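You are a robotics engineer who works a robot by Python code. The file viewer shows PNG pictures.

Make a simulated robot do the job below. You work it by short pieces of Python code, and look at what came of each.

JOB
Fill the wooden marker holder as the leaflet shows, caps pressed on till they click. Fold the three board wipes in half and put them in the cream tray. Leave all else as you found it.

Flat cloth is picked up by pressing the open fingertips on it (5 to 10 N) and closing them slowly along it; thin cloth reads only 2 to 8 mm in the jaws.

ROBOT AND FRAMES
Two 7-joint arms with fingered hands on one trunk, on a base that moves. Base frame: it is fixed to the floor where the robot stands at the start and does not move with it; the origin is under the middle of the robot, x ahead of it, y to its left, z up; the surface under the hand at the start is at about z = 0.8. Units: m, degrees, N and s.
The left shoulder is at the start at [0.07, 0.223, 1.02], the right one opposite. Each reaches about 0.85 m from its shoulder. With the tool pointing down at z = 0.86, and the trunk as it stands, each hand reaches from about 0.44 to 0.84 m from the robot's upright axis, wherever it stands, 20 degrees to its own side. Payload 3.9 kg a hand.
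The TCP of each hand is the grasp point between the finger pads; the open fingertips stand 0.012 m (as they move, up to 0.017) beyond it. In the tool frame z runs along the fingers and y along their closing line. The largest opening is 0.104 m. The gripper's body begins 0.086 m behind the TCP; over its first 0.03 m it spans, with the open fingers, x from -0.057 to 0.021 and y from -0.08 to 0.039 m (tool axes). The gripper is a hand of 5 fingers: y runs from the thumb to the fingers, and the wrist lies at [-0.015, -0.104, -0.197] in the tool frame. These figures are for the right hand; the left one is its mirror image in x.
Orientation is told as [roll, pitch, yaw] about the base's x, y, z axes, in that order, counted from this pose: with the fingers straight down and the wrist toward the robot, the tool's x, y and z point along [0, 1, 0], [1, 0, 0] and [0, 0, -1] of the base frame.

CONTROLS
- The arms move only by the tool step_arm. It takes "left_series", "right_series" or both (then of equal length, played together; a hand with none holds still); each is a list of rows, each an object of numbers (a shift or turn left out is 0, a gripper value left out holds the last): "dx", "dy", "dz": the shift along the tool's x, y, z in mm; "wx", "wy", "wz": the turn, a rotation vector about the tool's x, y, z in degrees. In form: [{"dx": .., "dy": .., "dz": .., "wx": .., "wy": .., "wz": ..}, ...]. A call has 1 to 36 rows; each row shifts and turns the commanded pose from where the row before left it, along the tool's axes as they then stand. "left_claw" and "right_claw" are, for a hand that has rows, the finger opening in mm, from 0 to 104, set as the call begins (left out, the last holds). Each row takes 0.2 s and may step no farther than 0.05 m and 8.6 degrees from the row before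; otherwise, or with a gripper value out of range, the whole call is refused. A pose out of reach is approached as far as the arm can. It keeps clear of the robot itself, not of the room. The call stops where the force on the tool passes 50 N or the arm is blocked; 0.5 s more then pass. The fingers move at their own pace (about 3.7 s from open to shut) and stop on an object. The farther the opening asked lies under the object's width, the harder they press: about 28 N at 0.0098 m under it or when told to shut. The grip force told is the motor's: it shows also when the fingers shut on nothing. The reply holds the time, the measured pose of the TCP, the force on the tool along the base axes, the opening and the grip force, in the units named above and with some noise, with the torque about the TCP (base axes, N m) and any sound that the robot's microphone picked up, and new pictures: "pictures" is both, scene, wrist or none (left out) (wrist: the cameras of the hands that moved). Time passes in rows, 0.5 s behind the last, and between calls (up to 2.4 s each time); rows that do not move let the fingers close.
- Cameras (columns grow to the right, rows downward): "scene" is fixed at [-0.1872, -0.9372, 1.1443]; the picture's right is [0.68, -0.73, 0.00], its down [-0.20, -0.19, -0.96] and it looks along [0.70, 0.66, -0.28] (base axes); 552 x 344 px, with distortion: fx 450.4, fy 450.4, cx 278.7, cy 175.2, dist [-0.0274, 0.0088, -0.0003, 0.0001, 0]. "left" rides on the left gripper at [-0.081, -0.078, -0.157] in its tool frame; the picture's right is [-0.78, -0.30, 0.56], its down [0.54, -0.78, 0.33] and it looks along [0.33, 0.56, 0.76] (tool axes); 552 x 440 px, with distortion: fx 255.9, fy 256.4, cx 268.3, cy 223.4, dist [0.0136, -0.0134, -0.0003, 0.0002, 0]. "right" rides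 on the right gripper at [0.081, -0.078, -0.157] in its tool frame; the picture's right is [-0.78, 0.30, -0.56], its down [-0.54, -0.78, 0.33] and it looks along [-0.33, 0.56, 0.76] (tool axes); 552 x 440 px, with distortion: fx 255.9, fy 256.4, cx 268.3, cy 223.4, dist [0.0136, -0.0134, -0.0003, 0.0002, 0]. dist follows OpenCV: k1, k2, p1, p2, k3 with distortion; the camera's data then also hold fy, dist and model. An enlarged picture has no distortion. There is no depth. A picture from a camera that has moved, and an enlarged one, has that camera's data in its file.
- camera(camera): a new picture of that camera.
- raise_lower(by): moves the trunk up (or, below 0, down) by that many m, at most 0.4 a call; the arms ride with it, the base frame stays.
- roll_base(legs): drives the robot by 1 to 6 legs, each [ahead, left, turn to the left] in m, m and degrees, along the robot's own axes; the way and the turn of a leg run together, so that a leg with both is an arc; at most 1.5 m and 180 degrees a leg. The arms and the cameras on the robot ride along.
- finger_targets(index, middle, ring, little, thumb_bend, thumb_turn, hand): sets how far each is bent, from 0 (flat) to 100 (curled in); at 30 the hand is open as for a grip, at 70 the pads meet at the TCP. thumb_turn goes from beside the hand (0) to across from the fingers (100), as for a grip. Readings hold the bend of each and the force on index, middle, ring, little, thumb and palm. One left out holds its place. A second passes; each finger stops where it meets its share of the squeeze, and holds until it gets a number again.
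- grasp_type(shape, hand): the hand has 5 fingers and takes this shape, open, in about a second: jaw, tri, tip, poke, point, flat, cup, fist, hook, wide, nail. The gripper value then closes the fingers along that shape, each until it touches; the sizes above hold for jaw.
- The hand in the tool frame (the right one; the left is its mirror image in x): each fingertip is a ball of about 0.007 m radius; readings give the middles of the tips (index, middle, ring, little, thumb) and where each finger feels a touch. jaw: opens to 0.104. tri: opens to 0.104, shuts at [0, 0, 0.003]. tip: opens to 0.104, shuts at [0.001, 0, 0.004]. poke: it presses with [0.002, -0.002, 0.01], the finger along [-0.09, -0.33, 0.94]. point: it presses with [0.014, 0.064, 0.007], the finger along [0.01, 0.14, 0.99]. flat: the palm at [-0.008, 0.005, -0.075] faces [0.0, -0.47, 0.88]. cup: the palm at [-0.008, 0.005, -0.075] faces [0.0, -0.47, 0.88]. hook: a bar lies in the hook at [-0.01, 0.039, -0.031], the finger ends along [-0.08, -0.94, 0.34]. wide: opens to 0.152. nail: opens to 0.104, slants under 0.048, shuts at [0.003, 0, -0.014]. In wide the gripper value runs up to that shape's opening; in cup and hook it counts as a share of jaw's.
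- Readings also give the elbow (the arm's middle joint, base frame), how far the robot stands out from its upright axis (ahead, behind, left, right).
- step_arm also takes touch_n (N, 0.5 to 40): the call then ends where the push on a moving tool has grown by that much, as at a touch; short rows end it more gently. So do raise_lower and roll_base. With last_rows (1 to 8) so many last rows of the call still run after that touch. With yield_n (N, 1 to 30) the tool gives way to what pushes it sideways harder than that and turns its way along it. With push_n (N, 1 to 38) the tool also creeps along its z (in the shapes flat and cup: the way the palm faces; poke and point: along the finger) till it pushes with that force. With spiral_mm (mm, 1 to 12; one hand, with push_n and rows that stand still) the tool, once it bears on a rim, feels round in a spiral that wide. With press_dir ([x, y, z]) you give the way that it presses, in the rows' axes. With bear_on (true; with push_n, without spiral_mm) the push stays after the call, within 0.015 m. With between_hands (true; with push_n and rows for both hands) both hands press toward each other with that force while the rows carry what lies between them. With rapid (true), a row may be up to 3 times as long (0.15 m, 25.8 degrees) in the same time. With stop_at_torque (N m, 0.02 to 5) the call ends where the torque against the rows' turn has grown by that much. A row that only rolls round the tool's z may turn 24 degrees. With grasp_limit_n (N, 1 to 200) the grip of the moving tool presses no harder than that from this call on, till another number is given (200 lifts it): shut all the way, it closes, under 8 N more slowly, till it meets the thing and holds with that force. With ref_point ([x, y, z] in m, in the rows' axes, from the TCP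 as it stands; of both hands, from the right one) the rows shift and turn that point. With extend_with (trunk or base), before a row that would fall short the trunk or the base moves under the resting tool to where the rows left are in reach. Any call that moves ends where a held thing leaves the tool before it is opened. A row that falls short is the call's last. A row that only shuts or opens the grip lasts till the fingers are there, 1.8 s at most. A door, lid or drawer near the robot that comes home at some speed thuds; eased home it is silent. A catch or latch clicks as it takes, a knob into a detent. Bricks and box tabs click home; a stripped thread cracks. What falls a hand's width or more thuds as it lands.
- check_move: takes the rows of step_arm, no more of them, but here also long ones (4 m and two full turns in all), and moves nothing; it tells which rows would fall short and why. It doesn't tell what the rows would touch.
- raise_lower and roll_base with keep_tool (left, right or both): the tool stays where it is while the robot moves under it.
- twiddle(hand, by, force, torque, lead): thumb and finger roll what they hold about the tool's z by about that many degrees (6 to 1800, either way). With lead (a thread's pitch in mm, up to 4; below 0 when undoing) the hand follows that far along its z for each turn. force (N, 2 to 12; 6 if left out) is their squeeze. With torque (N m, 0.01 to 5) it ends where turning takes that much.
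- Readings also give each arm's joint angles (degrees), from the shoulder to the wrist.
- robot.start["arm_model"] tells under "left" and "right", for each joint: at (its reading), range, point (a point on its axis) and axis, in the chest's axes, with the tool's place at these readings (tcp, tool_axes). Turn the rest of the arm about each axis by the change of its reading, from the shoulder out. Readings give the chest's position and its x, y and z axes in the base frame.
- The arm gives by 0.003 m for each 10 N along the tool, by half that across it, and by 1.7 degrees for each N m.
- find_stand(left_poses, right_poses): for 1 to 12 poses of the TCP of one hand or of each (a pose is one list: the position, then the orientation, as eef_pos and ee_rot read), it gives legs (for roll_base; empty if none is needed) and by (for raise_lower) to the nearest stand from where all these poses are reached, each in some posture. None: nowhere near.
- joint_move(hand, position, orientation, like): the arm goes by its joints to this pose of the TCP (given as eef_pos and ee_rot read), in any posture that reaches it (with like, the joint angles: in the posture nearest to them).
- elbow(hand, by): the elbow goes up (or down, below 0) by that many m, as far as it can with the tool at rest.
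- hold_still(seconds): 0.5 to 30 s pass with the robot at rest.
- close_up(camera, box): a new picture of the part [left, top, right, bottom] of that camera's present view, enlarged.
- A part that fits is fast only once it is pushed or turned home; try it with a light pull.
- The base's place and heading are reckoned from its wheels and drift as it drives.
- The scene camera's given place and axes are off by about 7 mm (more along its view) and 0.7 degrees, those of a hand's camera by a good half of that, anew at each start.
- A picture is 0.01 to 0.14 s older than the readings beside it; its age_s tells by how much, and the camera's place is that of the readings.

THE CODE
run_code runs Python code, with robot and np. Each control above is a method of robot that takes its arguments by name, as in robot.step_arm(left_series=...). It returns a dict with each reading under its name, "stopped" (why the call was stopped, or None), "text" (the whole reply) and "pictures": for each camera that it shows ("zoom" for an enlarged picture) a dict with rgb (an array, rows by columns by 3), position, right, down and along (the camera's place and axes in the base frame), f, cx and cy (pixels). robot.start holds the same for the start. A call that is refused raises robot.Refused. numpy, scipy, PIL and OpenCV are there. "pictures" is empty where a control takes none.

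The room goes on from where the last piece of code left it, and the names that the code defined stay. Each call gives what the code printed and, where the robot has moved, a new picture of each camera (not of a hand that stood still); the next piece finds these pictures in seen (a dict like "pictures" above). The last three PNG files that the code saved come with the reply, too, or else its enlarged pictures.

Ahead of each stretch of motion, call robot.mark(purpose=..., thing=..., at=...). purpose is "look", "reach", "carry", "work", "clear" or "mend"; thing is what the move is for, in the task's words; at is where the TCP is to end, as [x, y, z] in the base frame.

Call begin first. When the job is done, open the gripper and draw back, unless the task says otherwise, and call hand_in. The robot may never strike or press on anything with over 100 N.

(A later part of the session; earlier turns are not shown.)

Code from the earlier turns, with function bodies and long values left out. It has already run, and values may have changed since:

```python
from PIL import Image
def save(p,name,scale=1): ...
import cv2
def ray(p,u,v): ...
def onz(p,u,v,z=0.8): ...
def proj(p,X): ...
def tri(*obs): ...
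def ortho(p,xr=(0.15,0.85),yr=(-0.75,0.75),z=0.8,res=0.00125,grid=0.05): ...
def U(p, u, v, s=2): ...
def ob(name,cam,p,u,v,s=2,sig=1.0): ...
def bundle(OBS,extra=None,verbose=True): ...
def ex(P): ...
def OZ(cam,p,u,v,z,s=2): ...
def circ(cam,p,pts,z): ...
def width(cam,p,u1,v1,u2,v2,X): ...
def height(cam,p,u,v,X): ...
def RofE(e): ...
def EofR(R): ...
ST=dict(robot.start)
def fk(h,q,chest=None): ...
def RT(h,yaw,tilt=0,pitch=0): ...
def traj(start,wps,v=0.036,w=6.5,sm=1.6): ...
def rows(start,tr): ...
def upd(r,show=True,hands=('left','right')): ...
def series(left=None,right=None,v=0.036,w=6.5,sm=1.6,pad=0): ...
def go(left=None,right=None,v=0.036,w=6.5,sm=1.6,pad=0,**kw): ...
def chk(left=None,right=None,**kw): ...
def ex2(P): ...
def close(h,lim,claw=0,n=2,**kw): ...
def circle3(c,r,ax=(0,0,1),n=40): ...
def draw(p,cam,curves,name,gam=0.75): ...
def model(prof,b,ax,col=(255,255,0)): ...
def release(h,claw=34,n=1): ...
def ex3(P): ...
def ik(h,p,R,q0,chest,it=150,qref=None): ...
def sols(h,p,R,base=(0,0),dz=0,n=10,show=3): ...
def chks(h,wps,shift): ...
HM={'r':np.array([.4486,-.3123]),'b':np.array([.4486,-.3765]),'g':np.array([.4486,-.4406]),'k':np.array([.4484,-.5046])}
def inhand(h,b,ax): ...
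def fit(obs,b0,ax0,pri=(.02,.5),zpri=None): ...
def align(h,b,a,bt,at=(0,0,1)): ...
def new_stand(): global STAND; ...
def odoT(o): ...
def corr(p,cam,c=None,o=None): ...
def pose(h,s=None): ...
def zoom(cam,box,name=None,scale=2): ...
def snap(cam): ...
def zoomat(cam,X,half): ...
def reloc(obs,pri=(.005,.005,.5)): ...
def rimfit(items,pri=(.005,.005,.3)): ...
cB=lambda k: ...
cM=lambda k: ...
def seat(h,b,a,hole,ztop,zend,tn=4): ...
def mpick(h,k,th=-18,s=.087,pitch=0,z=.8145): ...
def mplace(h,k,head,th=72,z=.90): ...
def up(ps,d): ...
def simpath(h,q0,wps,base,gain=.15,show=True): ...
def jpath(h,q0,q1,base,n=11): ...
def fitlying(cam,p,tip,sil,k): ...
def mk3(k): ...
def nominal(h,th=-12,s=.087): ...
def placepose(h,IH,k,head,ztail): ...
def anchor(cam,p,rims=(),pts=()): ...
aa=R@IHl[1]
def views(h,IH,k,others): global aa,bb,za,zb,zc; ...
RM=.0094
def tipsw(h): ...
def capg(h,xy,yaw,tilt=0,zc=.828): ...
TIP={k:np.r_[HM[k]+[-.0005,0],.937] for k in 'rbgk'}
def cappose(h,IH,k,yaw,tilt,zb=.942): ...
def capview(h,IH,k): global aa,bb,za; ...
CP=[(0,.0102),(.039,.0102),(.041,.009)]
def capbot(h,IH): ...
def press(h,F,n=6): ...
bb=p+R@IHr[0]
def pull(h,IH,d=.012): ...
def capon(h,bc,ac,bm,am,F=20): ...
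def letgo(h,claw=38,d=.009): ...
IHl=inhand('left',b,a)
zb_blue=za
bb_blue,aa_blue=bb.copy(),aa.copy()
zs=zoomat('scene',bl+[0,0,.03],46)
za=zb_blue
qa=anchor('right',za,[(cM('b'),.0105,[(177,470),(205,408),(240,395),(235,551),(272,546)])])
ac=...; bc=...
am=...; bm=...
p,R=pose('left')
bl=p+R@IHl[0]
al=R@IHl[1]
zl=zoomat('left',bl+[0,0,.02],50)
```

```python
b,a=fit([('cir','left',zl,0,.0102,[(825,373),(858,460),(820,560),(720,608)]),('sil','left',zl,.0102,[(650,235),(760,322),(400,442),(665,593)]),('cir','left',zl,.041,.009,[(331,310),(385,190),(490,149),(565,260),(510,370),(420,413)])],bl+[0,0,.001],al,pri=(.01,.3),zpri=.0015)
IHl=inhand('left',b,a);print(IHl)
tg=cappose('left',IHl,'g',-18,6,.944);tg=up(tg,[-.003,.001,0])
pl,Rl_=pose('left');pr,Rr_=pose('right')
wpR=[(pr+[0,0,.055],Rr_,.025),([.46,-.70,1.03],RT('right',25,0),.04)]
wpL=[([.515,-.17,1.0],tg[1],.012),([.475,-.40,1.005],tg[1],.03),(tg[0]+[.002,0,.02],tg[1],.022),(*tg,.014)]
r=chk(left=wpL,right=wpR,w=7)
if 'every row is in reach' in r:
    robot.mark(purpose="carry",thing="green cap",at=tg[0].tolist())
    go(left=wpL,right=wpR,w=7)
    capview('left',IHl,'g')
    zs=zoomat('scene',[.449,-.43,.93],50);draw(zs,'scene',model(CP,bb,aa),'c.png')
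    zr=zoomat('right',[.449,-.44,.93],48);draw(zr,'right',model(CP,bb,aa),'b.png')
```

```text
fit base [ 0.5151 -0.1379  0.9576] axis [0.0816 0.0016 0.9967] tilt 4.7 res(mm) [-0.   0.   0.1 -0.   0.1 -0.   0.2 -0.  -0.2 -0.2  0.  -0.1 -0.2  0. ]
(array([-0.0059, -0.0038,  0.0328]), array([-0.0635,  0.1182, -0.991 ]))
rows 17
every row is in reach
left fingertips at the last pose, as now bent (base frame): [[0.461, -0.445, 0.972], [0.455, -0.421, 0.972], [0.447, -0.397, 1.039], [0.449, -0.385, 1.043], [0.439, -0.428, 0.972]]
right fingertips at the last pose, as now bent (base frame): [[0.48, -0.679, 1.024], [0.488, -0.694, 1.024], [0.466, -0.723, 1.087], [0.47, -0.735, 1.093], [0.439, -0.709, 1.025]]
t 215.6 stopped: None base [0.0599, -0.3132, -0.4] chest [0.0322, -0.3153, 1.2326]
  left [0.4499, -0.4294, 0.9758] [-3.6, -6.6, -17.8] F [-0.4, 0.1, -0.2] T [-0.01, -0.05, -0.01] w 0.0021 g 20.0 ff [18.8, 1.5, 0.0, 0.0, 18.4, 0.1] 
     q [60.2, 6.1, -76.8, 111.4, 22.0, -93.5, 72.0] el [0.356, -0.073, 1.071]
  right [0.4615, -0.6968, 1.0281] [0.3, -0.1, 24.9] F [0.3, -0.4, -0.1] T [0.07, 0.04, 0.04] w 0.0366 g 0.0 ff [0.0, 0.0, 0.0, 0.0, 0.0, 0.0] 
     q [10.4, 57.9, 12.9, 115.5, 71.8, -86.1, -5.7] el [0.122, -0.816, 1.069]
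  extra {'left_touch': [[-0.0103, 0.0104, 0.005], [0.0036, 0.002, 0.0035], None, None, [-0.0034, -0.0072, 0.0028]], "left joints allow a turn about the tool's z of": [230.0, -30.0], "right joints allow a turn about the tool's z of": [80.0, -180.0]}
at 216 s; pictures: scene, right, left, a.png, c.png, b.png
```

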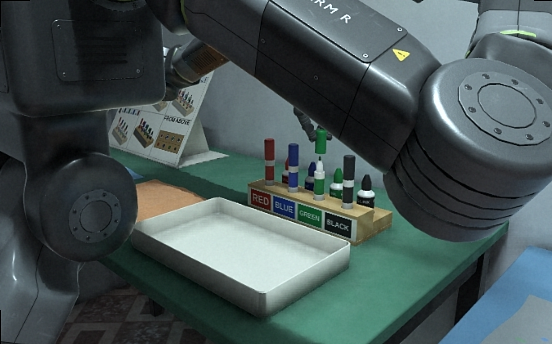

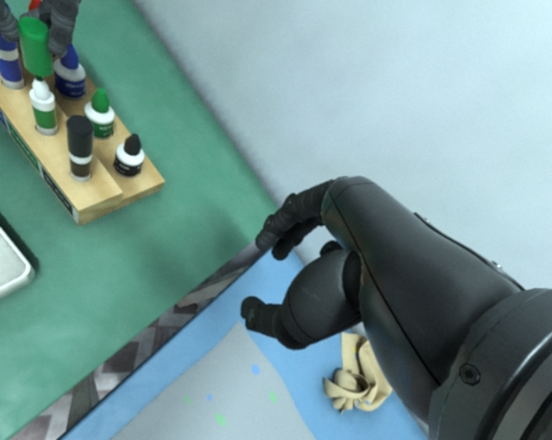

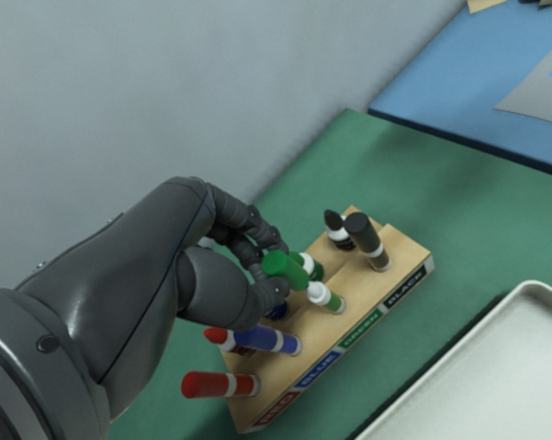

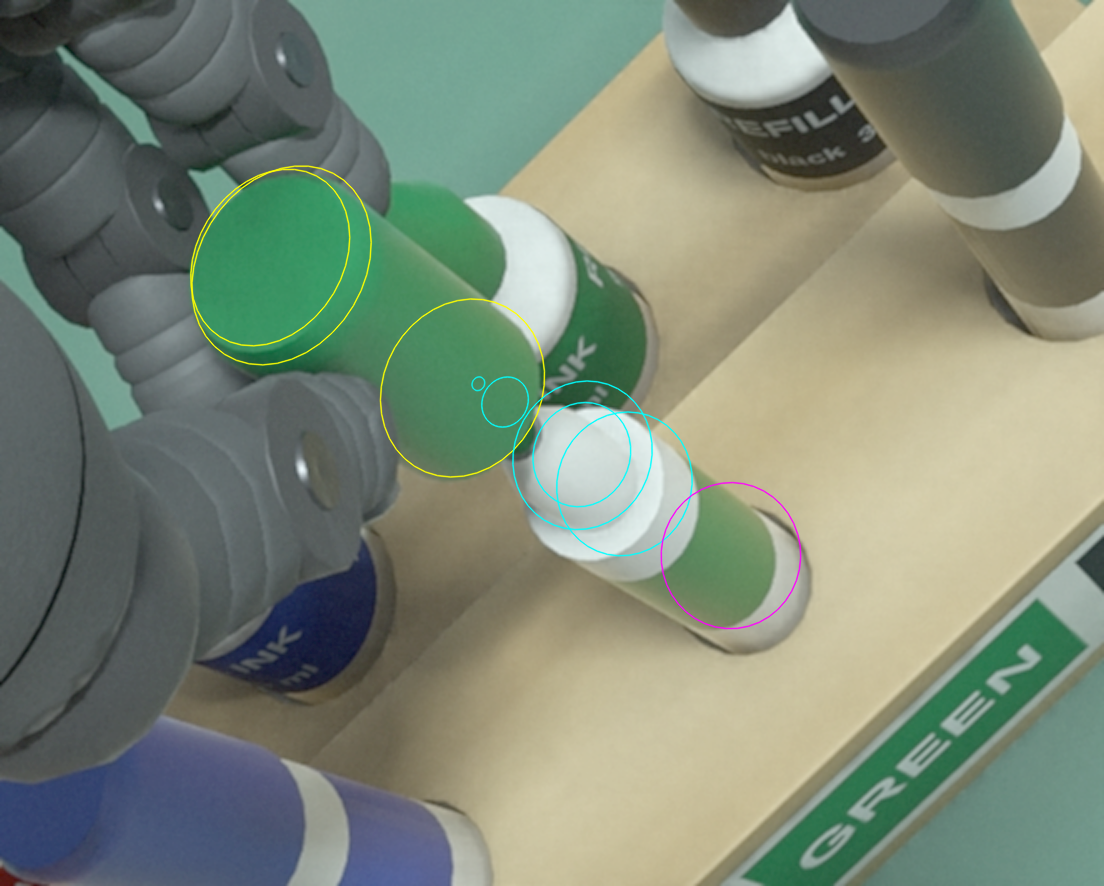

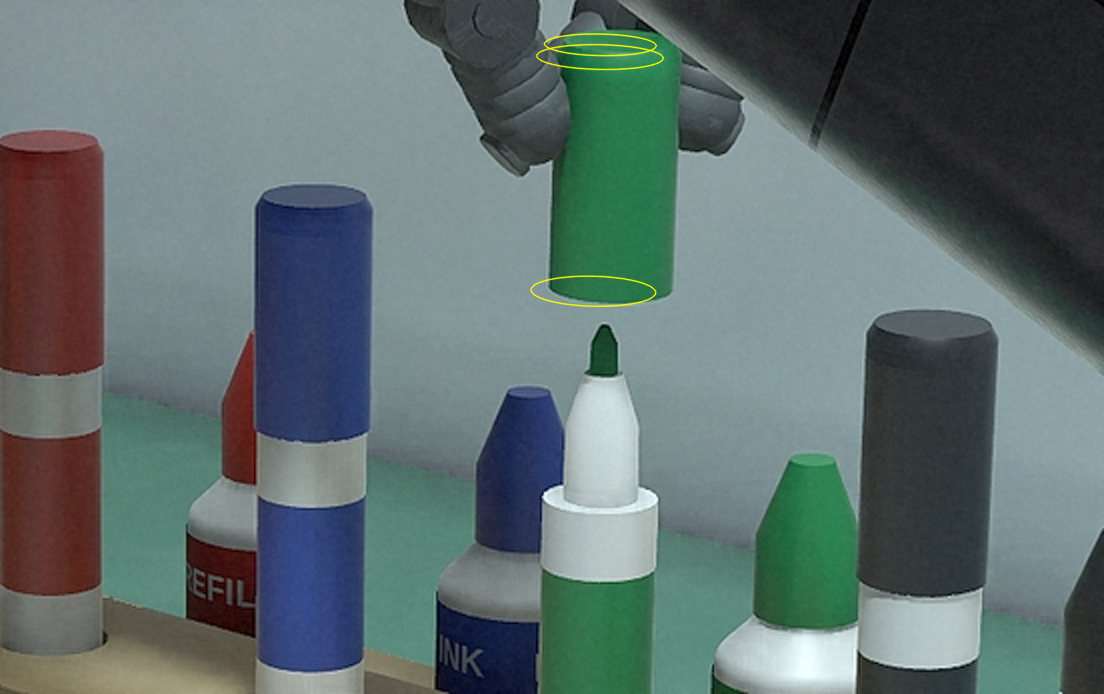

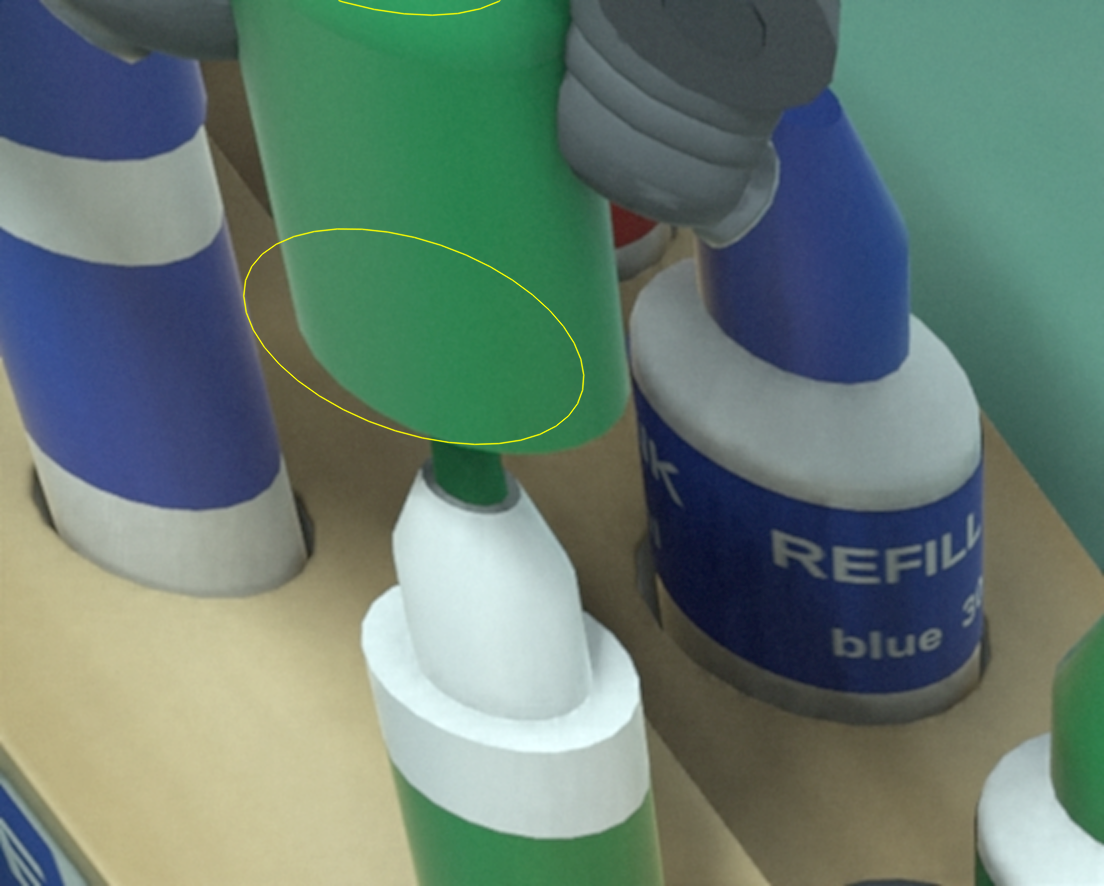

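```python
qa=anchor('left',za,[(cM('g'),.0105,[(762,508),(795,532),(812,580),(792,632),(745,655),(700,638)])])
qr=anchor('right',zr,[(cM('b'),.0105,[(29,485),(55,528),(230,597),(315,540),(296,493)])])
bc,ac=fit([('cir',None,qa,0,.0102,[(515,322),(543,380),(510,448),(450,478)]),('sil',None,qa,.0102,[(420,245)]),('cir',None,qa,.041,.009,[(192,275),(230,195),(295,170),(350,240),(255,345)]),
  ('sil','scene',zs,.0102,[(553,180),(678,180),(550,285),(673,285)]),('cir','scene',zs,0,.0102,[(612,303)]),
  ('sil',None,qr,.0102,[(255,130),(295,310),(612,230),(628,380)]),('cir',None,qr,0,.0102,[(370,405),(540,453)])],bb+[.003,0,0],aa)
bm,am=fit([('cir',None,qa,.0875,RM,[(698,505),(670,560),(625,580)]),('cir',None,qa,.100,RM,[(663,480),(590,560),(605,407)]),('pt','scene',zs,.1295,[(605,324)]),('sil','scene',zs,RM,[(542,505),(658,505),(539,680),(654,680)]),('sil',None,qr,RM,[(363,650),(641,700),(415,870),(661,870)])],TIP['g']-[0,0,.1295],[0,0,1],pri=(.002,.03))
print('cap',bc,'shoulder',bm+am*.1)
robot.mark(purpose="work",thing="green cap pressed on",at=[.449,-.44,.938])
r,IHl=capon('left',bc,ac,bm,am)
zs=zoomat('scene',[.449,-.41,.915],56);draw(zs,'scene',[],'c.png')
```

```text
left anchor shift mm [ 3.7 -1.1  0. ] res [ 0.1 -0.1 -0.1  0.   0.2 -0.2]
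right anchor shift mm [ 0.8  0.4 -0.1] res [ 0.2 -0.1  0.2  0.  -0. ]
fit base [ 0.4496 -0.4405  0.9432] axis [ 0.0018 -0.0104  0.9999] tilt 0.6 res(mm) [-0.5  0.  -0.4 -0.1 -0.3 -0.1 -0.1  0.  -0.1 -0.1 -0.3  0.2 -0.3  0.  -0.   0.1  0.1 -0.2 -0.1  0.1  0.1]
fit base [ 0.4486 -0.4404  0.8078] axis [-0.0004  0.0003  1.    ] tilt 0.0 res(mm) [-0.2 -0.6 -0.1  0.1  0.3  0.1 -0.1  0.1 -0.1  0.2  0.2  0.1  0.4  0.3 -0.   0.1 -0.1]
cap [ 0.4496 -0.4405  0.9432] shoulder [ 0.4485 -0.4404  0.9078]
t 218.3 stopped: stopped in row 9 (left hand): the force on the tool changed by as much as was asked; the commanded pose now lies on the row's line, as far along as the tool got base [0.0599, -0.3132, -0.4] chest [0.0321, -0.3154, 1.2326]
  left [0.4489, -0.4287, 0.9415] [-3.8, -7.0, -17.7] F [-0.4, 0.4, 1.6] T [-0.05, -0.07, -0.03] w 0.0015 g 20.1 ff [18.6, 1.4, 0.1, 0.0, 17.8, 0.0] 
     q [57.4, 7.5, -80.2, 110.1, 18.0, -89.3, 73.5] el [0.347, -0.065, 1.057]
  extra {'left_touch': [[-0.0099, 0.0101, 0.0049], [0.0033, 0.0015, 0.0023], None, None, [-0.0031, -0.0063, 0.003]], "left joints allow a turn about the tool's z of": [230.0, -40.0], 'stopped in row 9 (left hand)': "the force on the tool changed by as much as was asked; the commanded pose now lies on the row's line, as far along as the tool got"}
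cap bottom [ 0.4488 -0.44    0.909 ]
t 219.7 stopped: None base [0.0599, -0.3132, -0.4] chest [0.0303, -0.3148, 1.2327]
  left [0.4487, -0.4293, 0.9377] [-4.3, -7.8, -17.6] F [-0.7, 0.4, 17.1] T [-0.17, -0.1, 0.07] w 0.003 g 19.9 ff [18.1, 0.0, 0.0, 0.1, 19.2, 0.0] 
     q [56.6, 7.8, -80.6, 109.9, 16.7, -88.2, 73.9] el [0.344, -0.064, 1.053]
  extra {'left_mean force': [-0.53, 0.4, 12.98], 'left_touch': [[-0.011, 0.011, 0.005], None, None, None, [-0.0024, -0.0051, 0.0034]], 'right_mean force': [0.19, -0.23, 0.04], "left joints allow a turn about the tool's z of": [230.0, -40.0], 'heard': 'snap'}
["left joints allow a turn about the tool's z of: [230.0, -40.0]", 'heard: snap']
cap bottom [ 0.449  -0.441   0.9053]
at 220 s; pictures: scene, left, a.png, c.png
```

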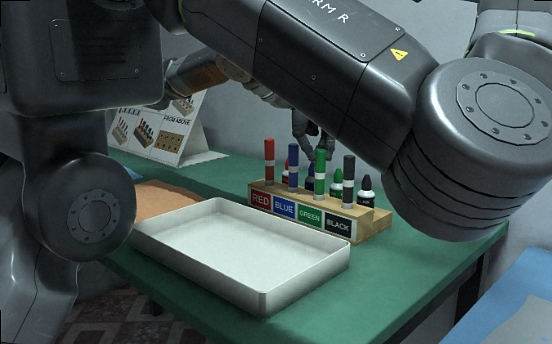

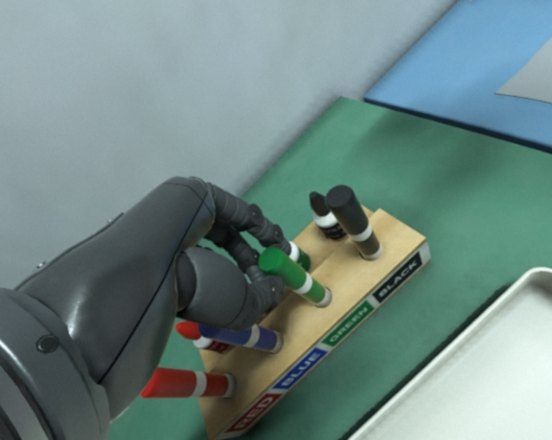

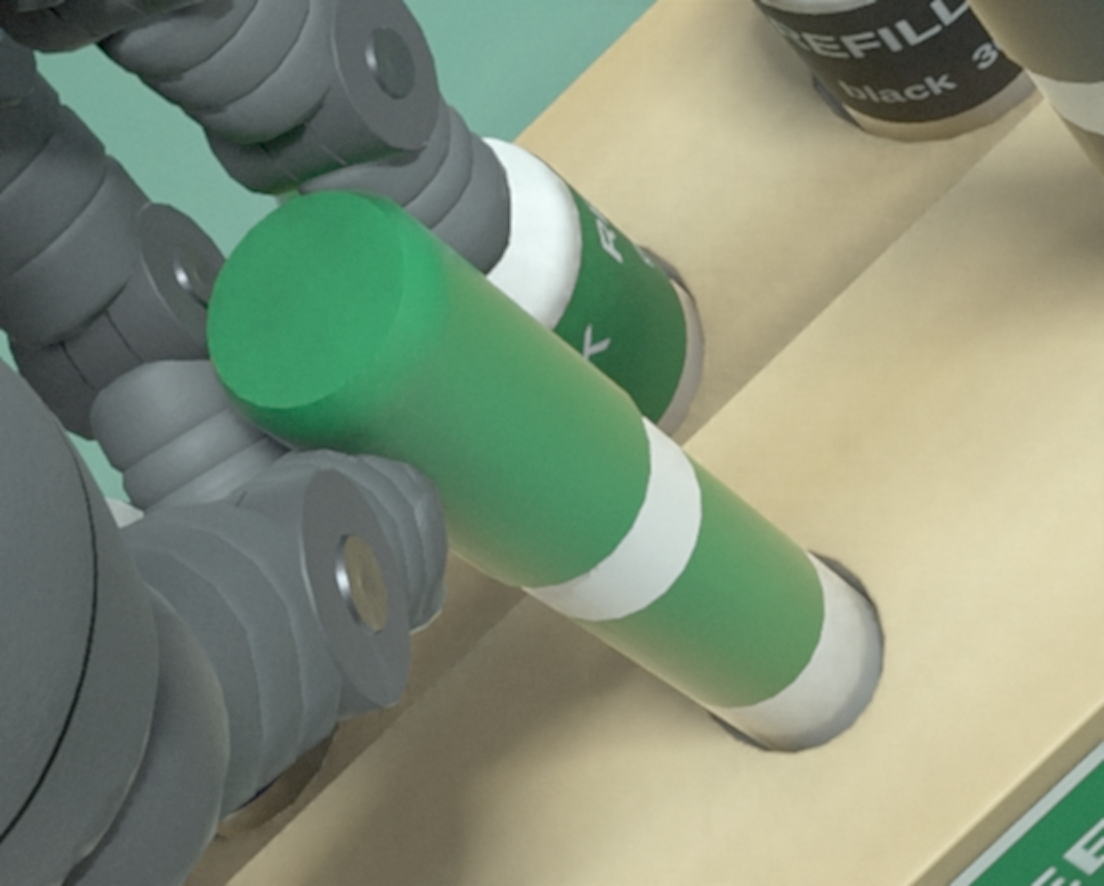

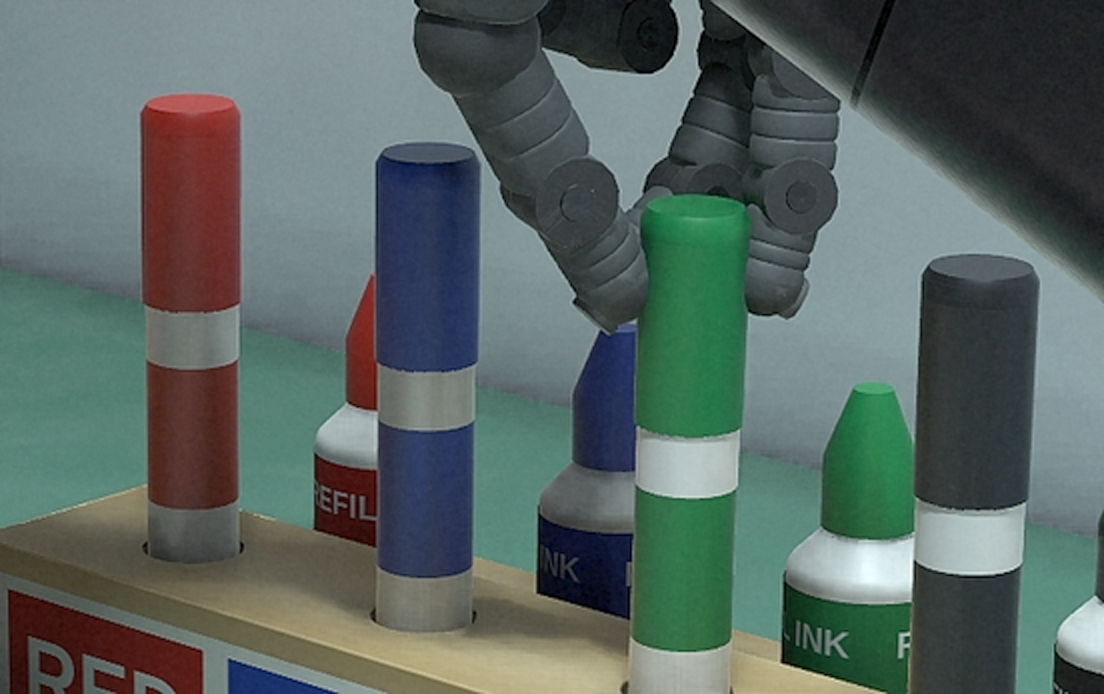

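```python
robot.mark(purpose="clear",thing="green cap",at=[.47,-.10,1.0])
letgo('left',40,.010)
pl,Rl_=pose('left')
go(left=[(pl+[0,0,.06],Rl_,.025),([.47,-.10,1.01],RT('left',-15))])
zs=zoomat('scene',[.449,-.41,.90],72);save(zs,'a.png',2)
for k in 'rbgk': print(k,(proj(corr(zs,'scene'),np.r_[HM[k],.9487])[0]*2+.5).round())
zw=zoom('scene',[120,170,380,330],'b.png')
```

```text
t 221.1 stopped: None base [0.0599, -0.3132, -0.4] chest [0.0322, -0.3154, 1.2326]
  left [0.4493, -0.4285, 0.9365] [-4.0, -7.3, -17.6] F [-0.5, 0.2, -0.4] T [-0.03, -0.08, -0.01] w 0.0384 g 0.0 ff [0.0, 0.0, 0.1, 0.0, 0.0, 0.0] 
     q [56.6, 7.7, -80.4, 109.9, 17.0, -88.6, 73.6] el [0.344, -0.064, 1.053]
  extra {'left_mean force': [-0.66, 0.23, -0.31], 'right_mean force': [0.38, -0.03, -0.02], "left joints allow a turn about the tool's z of": [230.0, -40.0]}
t 225.0 stopped: None base [0.0599, -0.3132, -0.4] chest [0.0317, -0.3133, 1.2327]
  left [0.4714, -0.0965, 1.0103] [0.0, 0.3, -15.2] F [-0.1, 0.1, -0.6] T [-0.03, -0.05, -0.02] w 0.0408 g 0.1 ff [0.0, 0.0, 0.0, 0.1, 0.0, 0.0] 
     q [56.5, 62.7, -55.9, 129.1, 54.3, -75.7, 46.1] el [0.213, 0.195, 1.15]
  extra {"left joints allow a turn about the tool's z of": [220.0, -120.0]}
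r [271.  98.]
b [456. 135.]
g [660. 177.]
k [885. 223.]
at 225 s; pictures: scene, left, a.png, b.png
```

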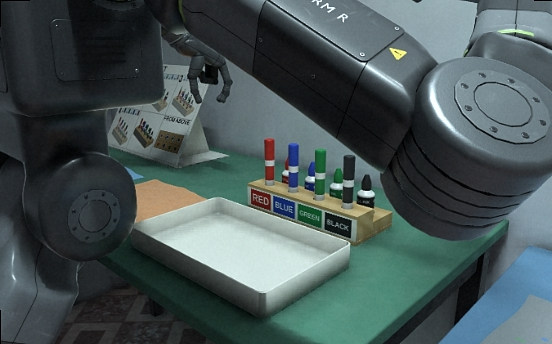

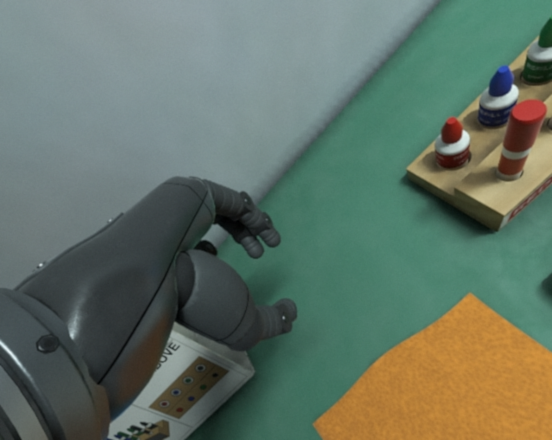

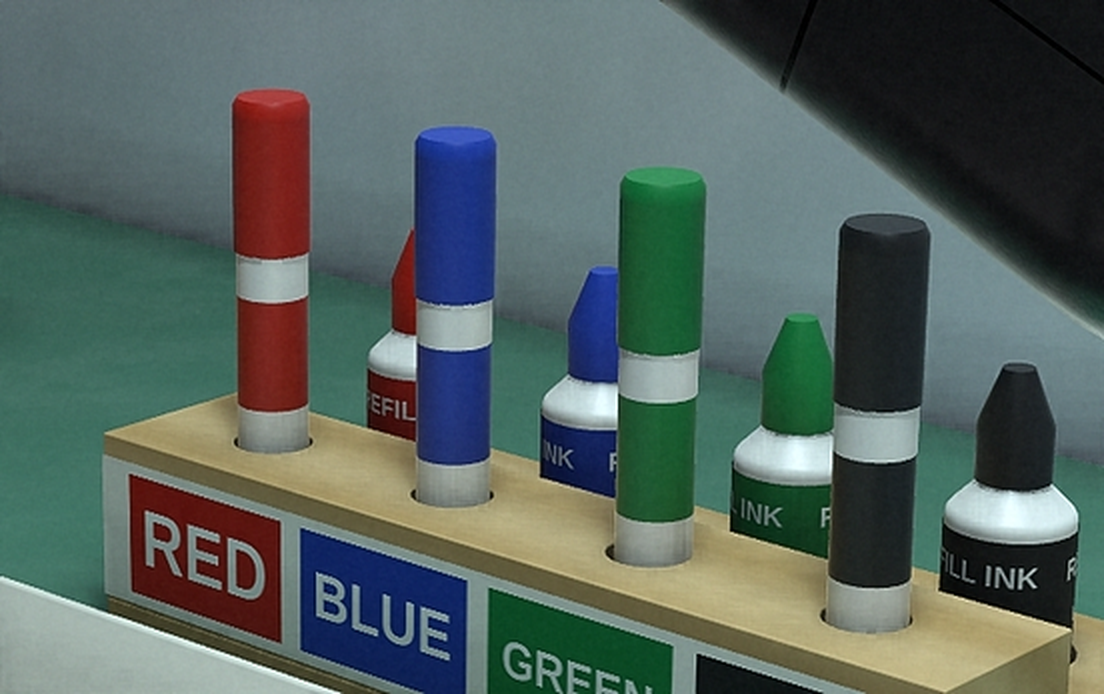

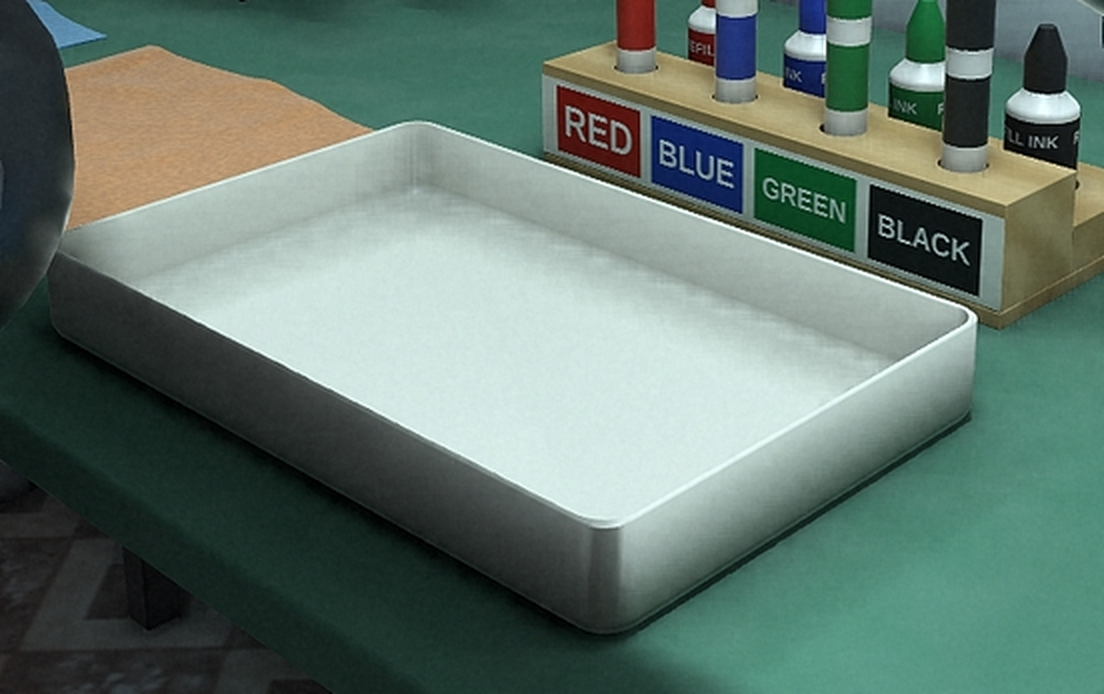

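```python
def pair(x,yc,z,half=.10,toe=15,pitch=0):
    return {'left':(np.array([x,yc+half,z]),RT('left',-toe,0,pitch)),'right':(np.array([x,yc-half,z]),RT('right',toe,0,pitch))}
for B in((-.25,-.25),(-.22,-.25)):
    print('base',B)
    seq=[pair(.277,-.08,.9),pair(.277,-.08,.812),pair(.277,-.08,.96),pair(.33,-.419,.96),pair(.13,-.419,.95),pair(.30,-.419,.82),pair(.205,-.419,.82)]
    for h in('left','right'):
        p,R=pose(h);st=(p+np.array([B[0]-.06,B[1]+.313,0]),R)
        simpath(h,ST[h+'_joint angles'],[st]+[s[h] for s in seq],B);print()
```

```text
base (-0.25, -0.25)
    [ 56.  64. -56. 129.  55. -75.  46.] err 0.000 el [-0.1   0.25  1.15]
    [ 52.  55. -61.  97.  53. -55.  26.] err 0.000 el [-0.07  0.23  1.11]
    [ 45.  50. -63.  88.  47. -44.  26.] err 0.000 el [-0.08  0.21  1.08]
    [ 57.  57. -58. 100.  58. -62.  26.] err 0.000 el [-0.07  0.23  1.13]
    [ 69.   5. -70.  71.  37. -73.  47.] err 0.000 el [ 0.07 -0.03  1.12]
    [ 61.  12. -78. 115.  28. -97.  73.] err 0.000 el [0.05 0.02 1.07]
    [ 59.   5. -81.  67.  29. -59.  56.] err 0.000 el [ 0.04 -0.02  1.06]
    [ 54.  11. -84.  90.  20. -72.  68.] err 0.000 el [0.02 0.01 1.04]

    [ 10.  58.  13. 116.  72. -86.  -5.] err 0.000 el [-0.19 -0.76  1.07]
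    [ 47.  -1. -53.  80.  13. -80.  39.] err 0.000 el [ 0.01 -0.46  1.01]
    [ 42.  -1. -57.  71.  10. -67.  42.] err 0.000 el [-0.01 -0.46  0.99]
    [ 53.  -1. -53.  84.  18. -88.  41.] err 0.000 el [ 0.03 -0.46  1.04]
    [ 48.  39. -36.  88.  48. -73.  12.] err 0.000 el [-0.03 -0.68  1.07]
    [ 18.  66. -26. 132.  47. -70.  36.] err 0.000 el [-0.18 -0.78  1.1 ]
    [ 35.  39. -40.  84.  42. -55.  12.] err 0.000 el [-0.08 -0.68  1.02]
    [ 20.  50. -37. 106.  37. -56.  25.] err 0.000 el [-0.15 -0.72  1.03]

base (-0.22, -0.25)
    [ 56.  64. -56. 129.  55. -75.  46.] err 0.000 el [-0.07  0.25  1.15]
    [ 49.  59. -61. 104.  51. -54.  31.] err 0.000 el [-0.06  0.24  1.12]
    [ 42.  54. -63.  95.  44. -44.  31.] err 0.000 el [-0.07  0.22  1.08]
    [ 55.  61. -58. 107.  57. -62.  30.] err 0.000 el [-0.06  0.24  1.14]
    [ 67.   7. -70.  80.  35. -77.  52.] err 0.000 el [ 0.1  -0.01  1.11]
    [  60.   11.  -80.  119.   27. -101.   77.] err 0.000 el [0.07 0.01 1.07]
    [ 58.   8. -83.  75.  26. -63.  61.] err 0.000 el [ 0.07 -0.01  1.06]
    [ 53.  13. -86.  96.  18. -76.  72.] err 0.000 el [0.05 0.02 1.03]

    [ 10.  58.  13. 116.  72. -86.  -5.] err 0.000 el [-0.16 -0.76  1.07]
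    [ 44.   1. -54.  87.  12. -84.  42.] err 0.000 el [ 0.03 -0.47  1.  ]
    [ 39.   1. -58.  78.   8. -71.  44.] err 0.000 el [ 0.01 -0.47  0.98]
    [ 51.   0. -53.  91.  17. -92.  43.] err 0.000 el [ 0.05 -0.46  1.03]
    [ 44.  43. -34.  96.  48. -75.  15.] err 0.000 el [-0.02 -0.69  1.06]
    [ 11.  71. -23. 138.  46. -67.  41.] err 0.000 el [-0.17 -0.79  1.12]
    [ 30.  42. -38.  91.  40. -56.  16.] err 0.000 el [-0.07 -0.69  1.02]
    [ 15.  53. -35. 111.  34. -56.  28.] err 0.000 el [-0.14 -0.73  1.03]
at 225 s; pictures: none, as the robot has not moved
```

```python
robot.mark(purpose="reach",thing="orange board wipe",at=[.277,-.08,.812])
r=upd(robot.roll_base(legs=[[-.30,.063,0]]));new_stand()
Image.fromarray(ortho(corr(snap('left'),'left'),xr=(0.05,0.6),yr=(-0.4,0.4),z=.802,res=.0008)).save('a.png')
Image.fromarray(ortho(corr(snap('right'),'right'),xr=(0.05,0.6),yr=(-0.8,0.0),z=.838,res=.0008)).save('b.png')
```

```text
t 227.0 stopped: None base [-0.2395, -0.2491, -0.4] chest [-0.2732, -0.2511, 1.2325]
  left [0.1717, -0.0396, 1.0112] [-0.1, 0.1, -15.7] F [-0.7, 0.0, -0.4] T [-0.01, -0.09, 0.0] w 0.0408 g 0.0 ff [0.1, 0.1, 0.0, 0.0, 0.0, 0.0] 
     q [56.6, 62.4, -55.9, 128.6, 54.3, -75.7, 45.9] el [-0.08, 0.253, 1.149]
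  right [0.1553, -0.6384, 1.0299] [0.1, -0.3, 24.4] F [0.2, -0.2, 0.2] T [0.04, 0.05, 0.03] w 0.0366 g 0.0 ff [0.0, 0.0, 0.1, 0.0, 0.0, 0.0] 
     q [10.6, 57.9, 12.5, 114.9, 71.8, -85.9, -6.0] el [-0.182, -0.755, 1.069]
at 227 s; pictures: scene, right, left, a.png, b.png
```

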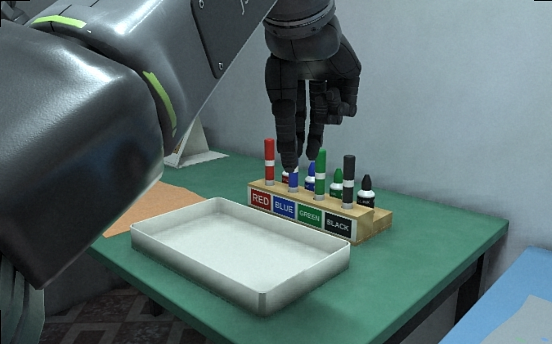

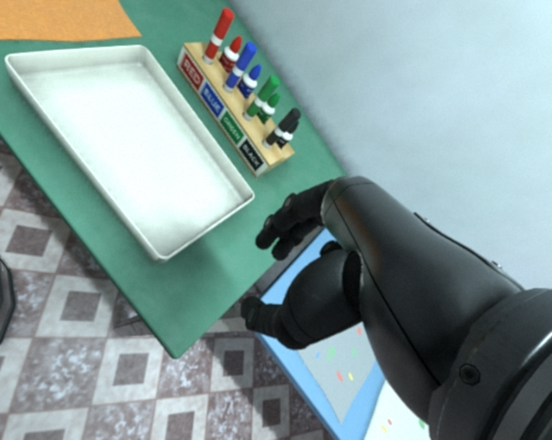

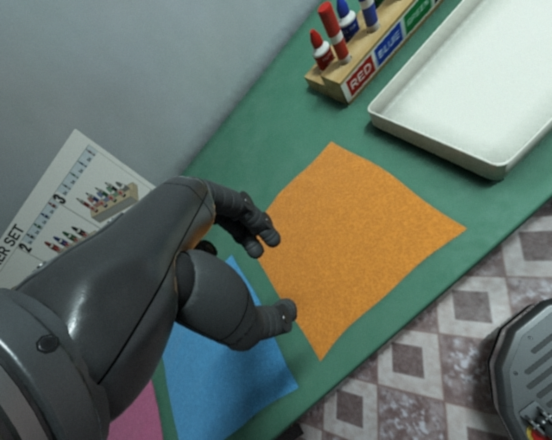

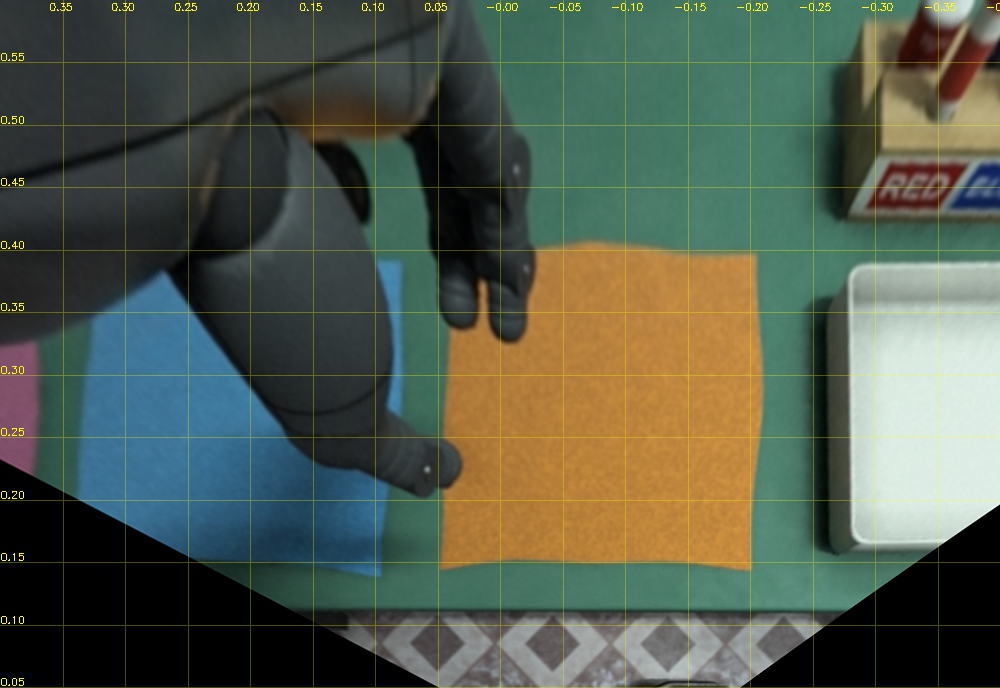

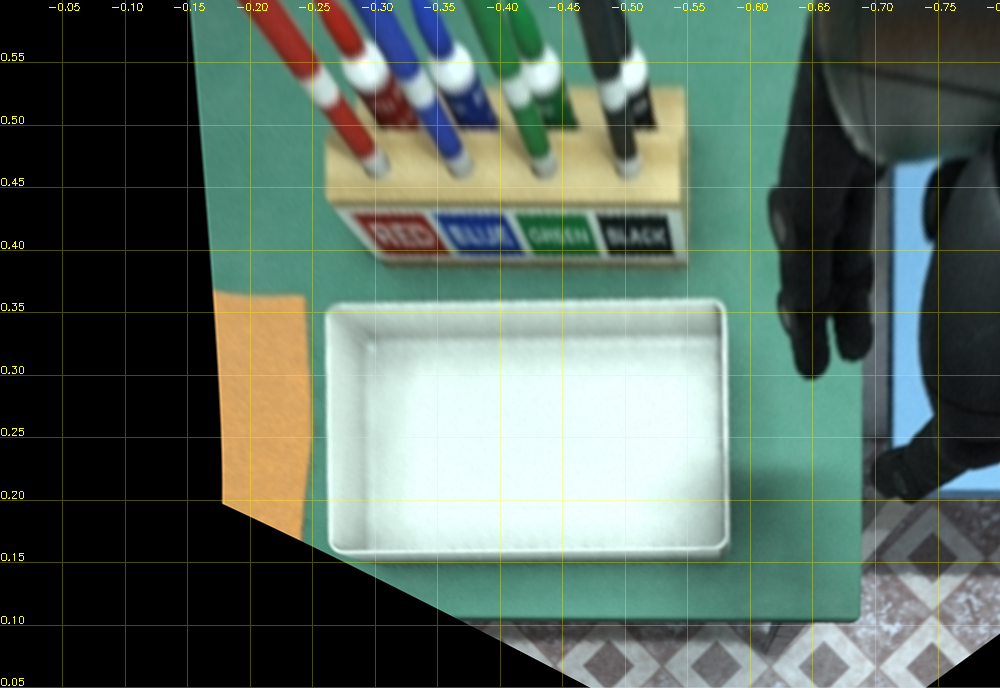

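```python
W=pair(.274,-.079,.8175)
def both(wps,**kw):
    return dict(left=[(*w[0]['left'],*w[1:]) for w in wps],right=[(*w[0]['right'],*w[1:]) for w in wps])
wpL=[(W['left'][0]+[0,0,.09],W['left'][1],.014),(W['left'][0]+[0,0,.02],W['left'][1],.018),(*W['left'],.01)]
wpR=[(W['right'][0]+[-.01,-.04,.10],W['right'][1],.04),(W['right'][0]+[0,0,.02],W['right'][1],.025),(*W['right'],.01)]
r=chk(left=wpL,right=wpR)
if 'every row is in reach' in r:
    go(left=wpL,right=wpR,left_claw=46,right_claw=46)
```

```text
rows 19
every row is in reach
left fingertips at the last pose, as now bent (base frame): [[0.3, 0.007, 0.813], [0.305, 0.024, 0.814], [0.276, 0.049, 0.873], [0.278, 0.06, 0.879], [0.249, 0.03, 0.814]]
right fingertips at the last pose, as now bent (base frame): [[0.299, -0.163, 0.812], [0.304, -0.179, 0.812], [0.278, -0.204, 0.872], [0.278, -0.215, 0.878], [0.252, -0.185, 0.813]]
t 232.0 stopped: None base [-0.2399, -0.2492, -0.4] chest [-0.2668, -0.2497, 1.2325]
  left [0.2767, 0.0231, 0.817] [0.2, 0.3, -14.9] F [-0.2, -0.1, -0.5] T [0.01, -0.06, -0.01] w 0.0456 g 0.1 ff [0.0, 0.1, 0.1, 0.0, 0.0, 0.0] 
     q [43.6, 52.2, -62.6, 91.4, 45.3, -45.6, 28.8] el [-0.072, 0.218, 1.082]
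  right [0.2771, -0.1782, 0.8159] [0.0, 0.2, 15.2] F [0.3, -0.4, -0.1] T [0.06, 0.05, 0.03] w 0.0456 g 0.1 ff [0.0, 0.1, 0.0, 0.1, 0.1, 0.1] 
     q [39.5, -1.3, -53.9, 73.7, 7.7, -69.1, 39.3] el [-0.014, -0.453, 0.986]
  extra {"left joints allow a turn about the tool's z of": [110.0, -170.0], "right joints allow a turn about the tool's z of": [40.0, -90.0]}
at 232 s; pictures: scene, right, left
```

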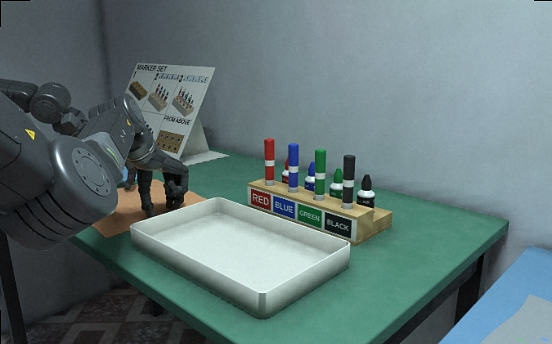

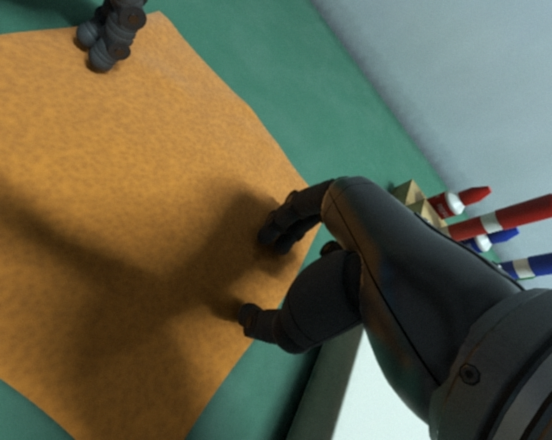

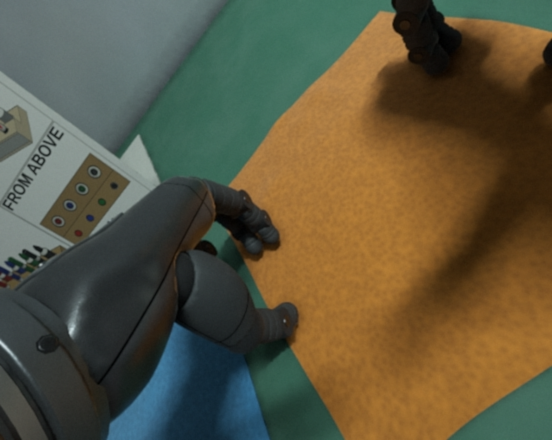

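```python
def orthotips(cam,xr,yr,z,name,res=.0005):
    im=ortho(corr(snap(cam),cam),xr=xr,yr=yr,z=z,res=res)
    for h in('left','right'):
        p,R=pose(h)
        for t in np.array(ST[h+'_fingertips'])[[0,1,4]]:
            X=p+R@t;cv2.circle(im,(int((yr[1]-X[1])/res),int((xr[1]-X[0])/res)),int(.007/res),(255,0,255),1)
    Image.fromarray(im).save(name)
orthotips('left',(.1,.45),(-.27,.13),.802,'a.png');orthotips('right',(.1,.45),(-.27,.13),.802,'b.png')
```

```text
at 232 s; pictures: a.png, b.png
```

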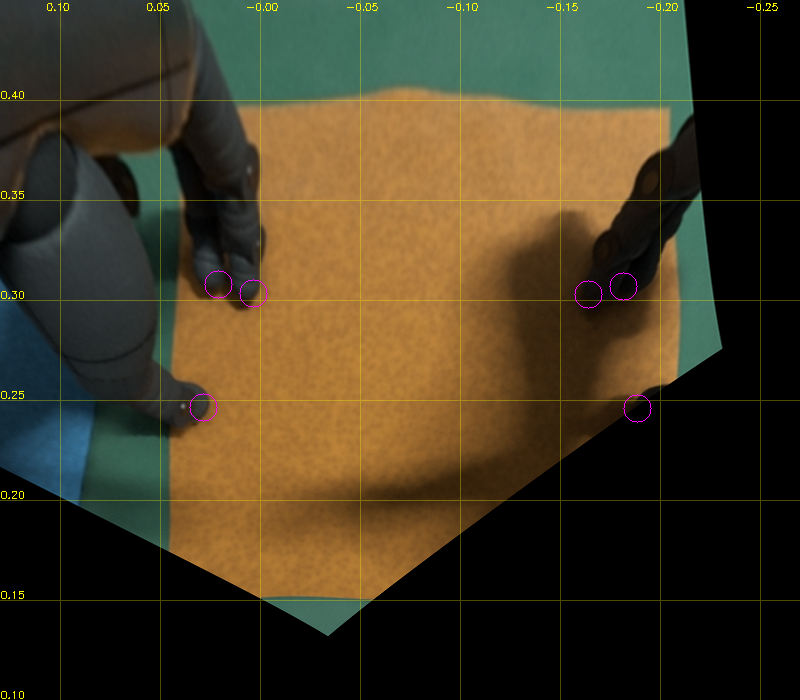

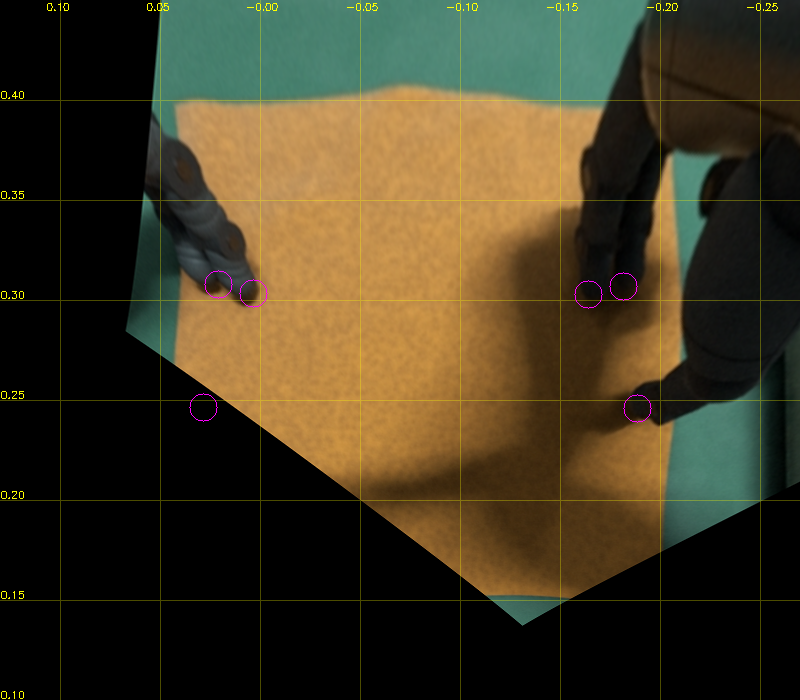

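```python
robot.mark(purpose="work",thing="orange board wipe pinched along its middle",at=[.275,-.079,.812])
still=lambda n:[dict(dx=0.0)]*n
r=upd(robot.step_arm(left_series=still(4),right_series=still(4),push_n=7))
tipsw('left');tipsw('right')
r=upd(robot.step_arm(left_series=still(10),right_series=still(10),push_n=7,left_claw=0,right_claw=0,grasp_limit_n=20))
tipsw('left');tipsw('right')
za=zoomat('left',pose('left')[0],110);draw(za,'left',[],'a.png')
zb=zoomat('right',pose('right')[0],110);draw(zb,'right',[],'b.png')
```

```text
t 233.3 stopped: None base [-0.2399, -0.2493, -0.4] chest [-0.2693, -0.2505, 1.2325]
  left [0.2771, 0.0221, 0.8127] [0.1, -0.1, -14.9] F [-1.1, 0.2, 9.3] T [0.0, 0.03, -0.03] w 0.0444 g 0.0 ff [0.0, 0.0, 0.0, 0.0, 0.1, 0.0] 
     q [43.1, 51.7, -62.6, 90.3, 44.9, -44.6, 28.6] el [-0.072, 0.216, 1.079]
  right [0.2775, -0.1776, 0.8135] [0.0, -0.1, 15.1] F [0.4, -1.5, 9.1] T [0.06, 0.25, 0.06] w 0.0453 g 0.0 ff [0.0, 0.0, 0.1, 0.0, 0.0, 0.1] 
     q [39.5, -1.6, -54.0, 72.5, 7.5, -68.2, 39.3] el [-0.015, -0.4509, 0.986]
  extra {'left_mean force': [-0.44, 0.36, 4.37], 'right_mean force': [0.57, -1.0, 4.9], "left joints allow a turn about the tool's z of": [110.0, -160.0], "right joints allow a turn about the tool's z of": [30.0, -90.0]}
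left [0.2769 0.0197 0.8127] [array([0.3031, 0.0041, 0.8091]), array([0.3084, 0.0204, 0.809 ]), array([0.2468, 0.0272, 0.8093])]
right [ 0.2768 -0.18    0.8135] [array([ 0.3033, -0.1637,  0.8088]), array([ 0.3075, -0.1807,  0.809 ]), array([ 0.2463, -0.1881,  0.8102])]
t 235.4 stopped: stopped in row 1 (left hand): the held thing left the tool; the commanded pose is now the measured one base [-0.24, -0.2492, -0.3] chest [-0.2676, -0.2496, 1.2324]
  left [0.2788, 0.0212, 0.8122] [-0.2, -0.3, -14.9] F [-0.4, 0.2, 5.4] T [-0.01, -0.04, -0.02] w 0.0114 g 0.1 ff [0.0, 0.0, 0.0, 0.0, 0.1, 0.0] 
     q [43.1, 51.5, -62.5, 90.3, 44.9, -44.4, 28.6] el [-0.072, 0.216, 1.079]
  right [0.2798, -0.1765, 0.8139] [0.1, -0.5, 15.3] F [0.9, -0.3, 0.7] T [0.12, 0.09, 0.06] w 0.018 g 20.2 ff [0.0, 0.0, 0.0, 0.0, 0.0, 0.1] 
     q [39.5, -1.5, -53.9, 72.7, 7.4, -67.8, 39.2] el [-0.015, -0.4509, 0.986]
  extra {"left joints allow a turn about the tool's z of": [110.0, -160.0], "right joints allow a turn about the tool's z of": [40.0, -90.0], 'stopped in row 1 (left hand)': 'the held thing left the tool; the commanded pose is now the measured one'}
left [0.2786 0.0188 0.8122] [array([0.2946, 0.0061, 0.8078]), array([0.2888, 0.0254, 0.8085]), array([0.2671, 0.021 , 0.8086])]
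right [ 0.2791 -0.1789  0.8139] [array([ 0.2844, -0.1696,  0.8136]), array([ 0.2826, -0.1871,  0.8148]), array([ 0.277 , -0.1776,  0.8165])]
at 237 s; pictures: scene, right, left, a.png, b.png
```

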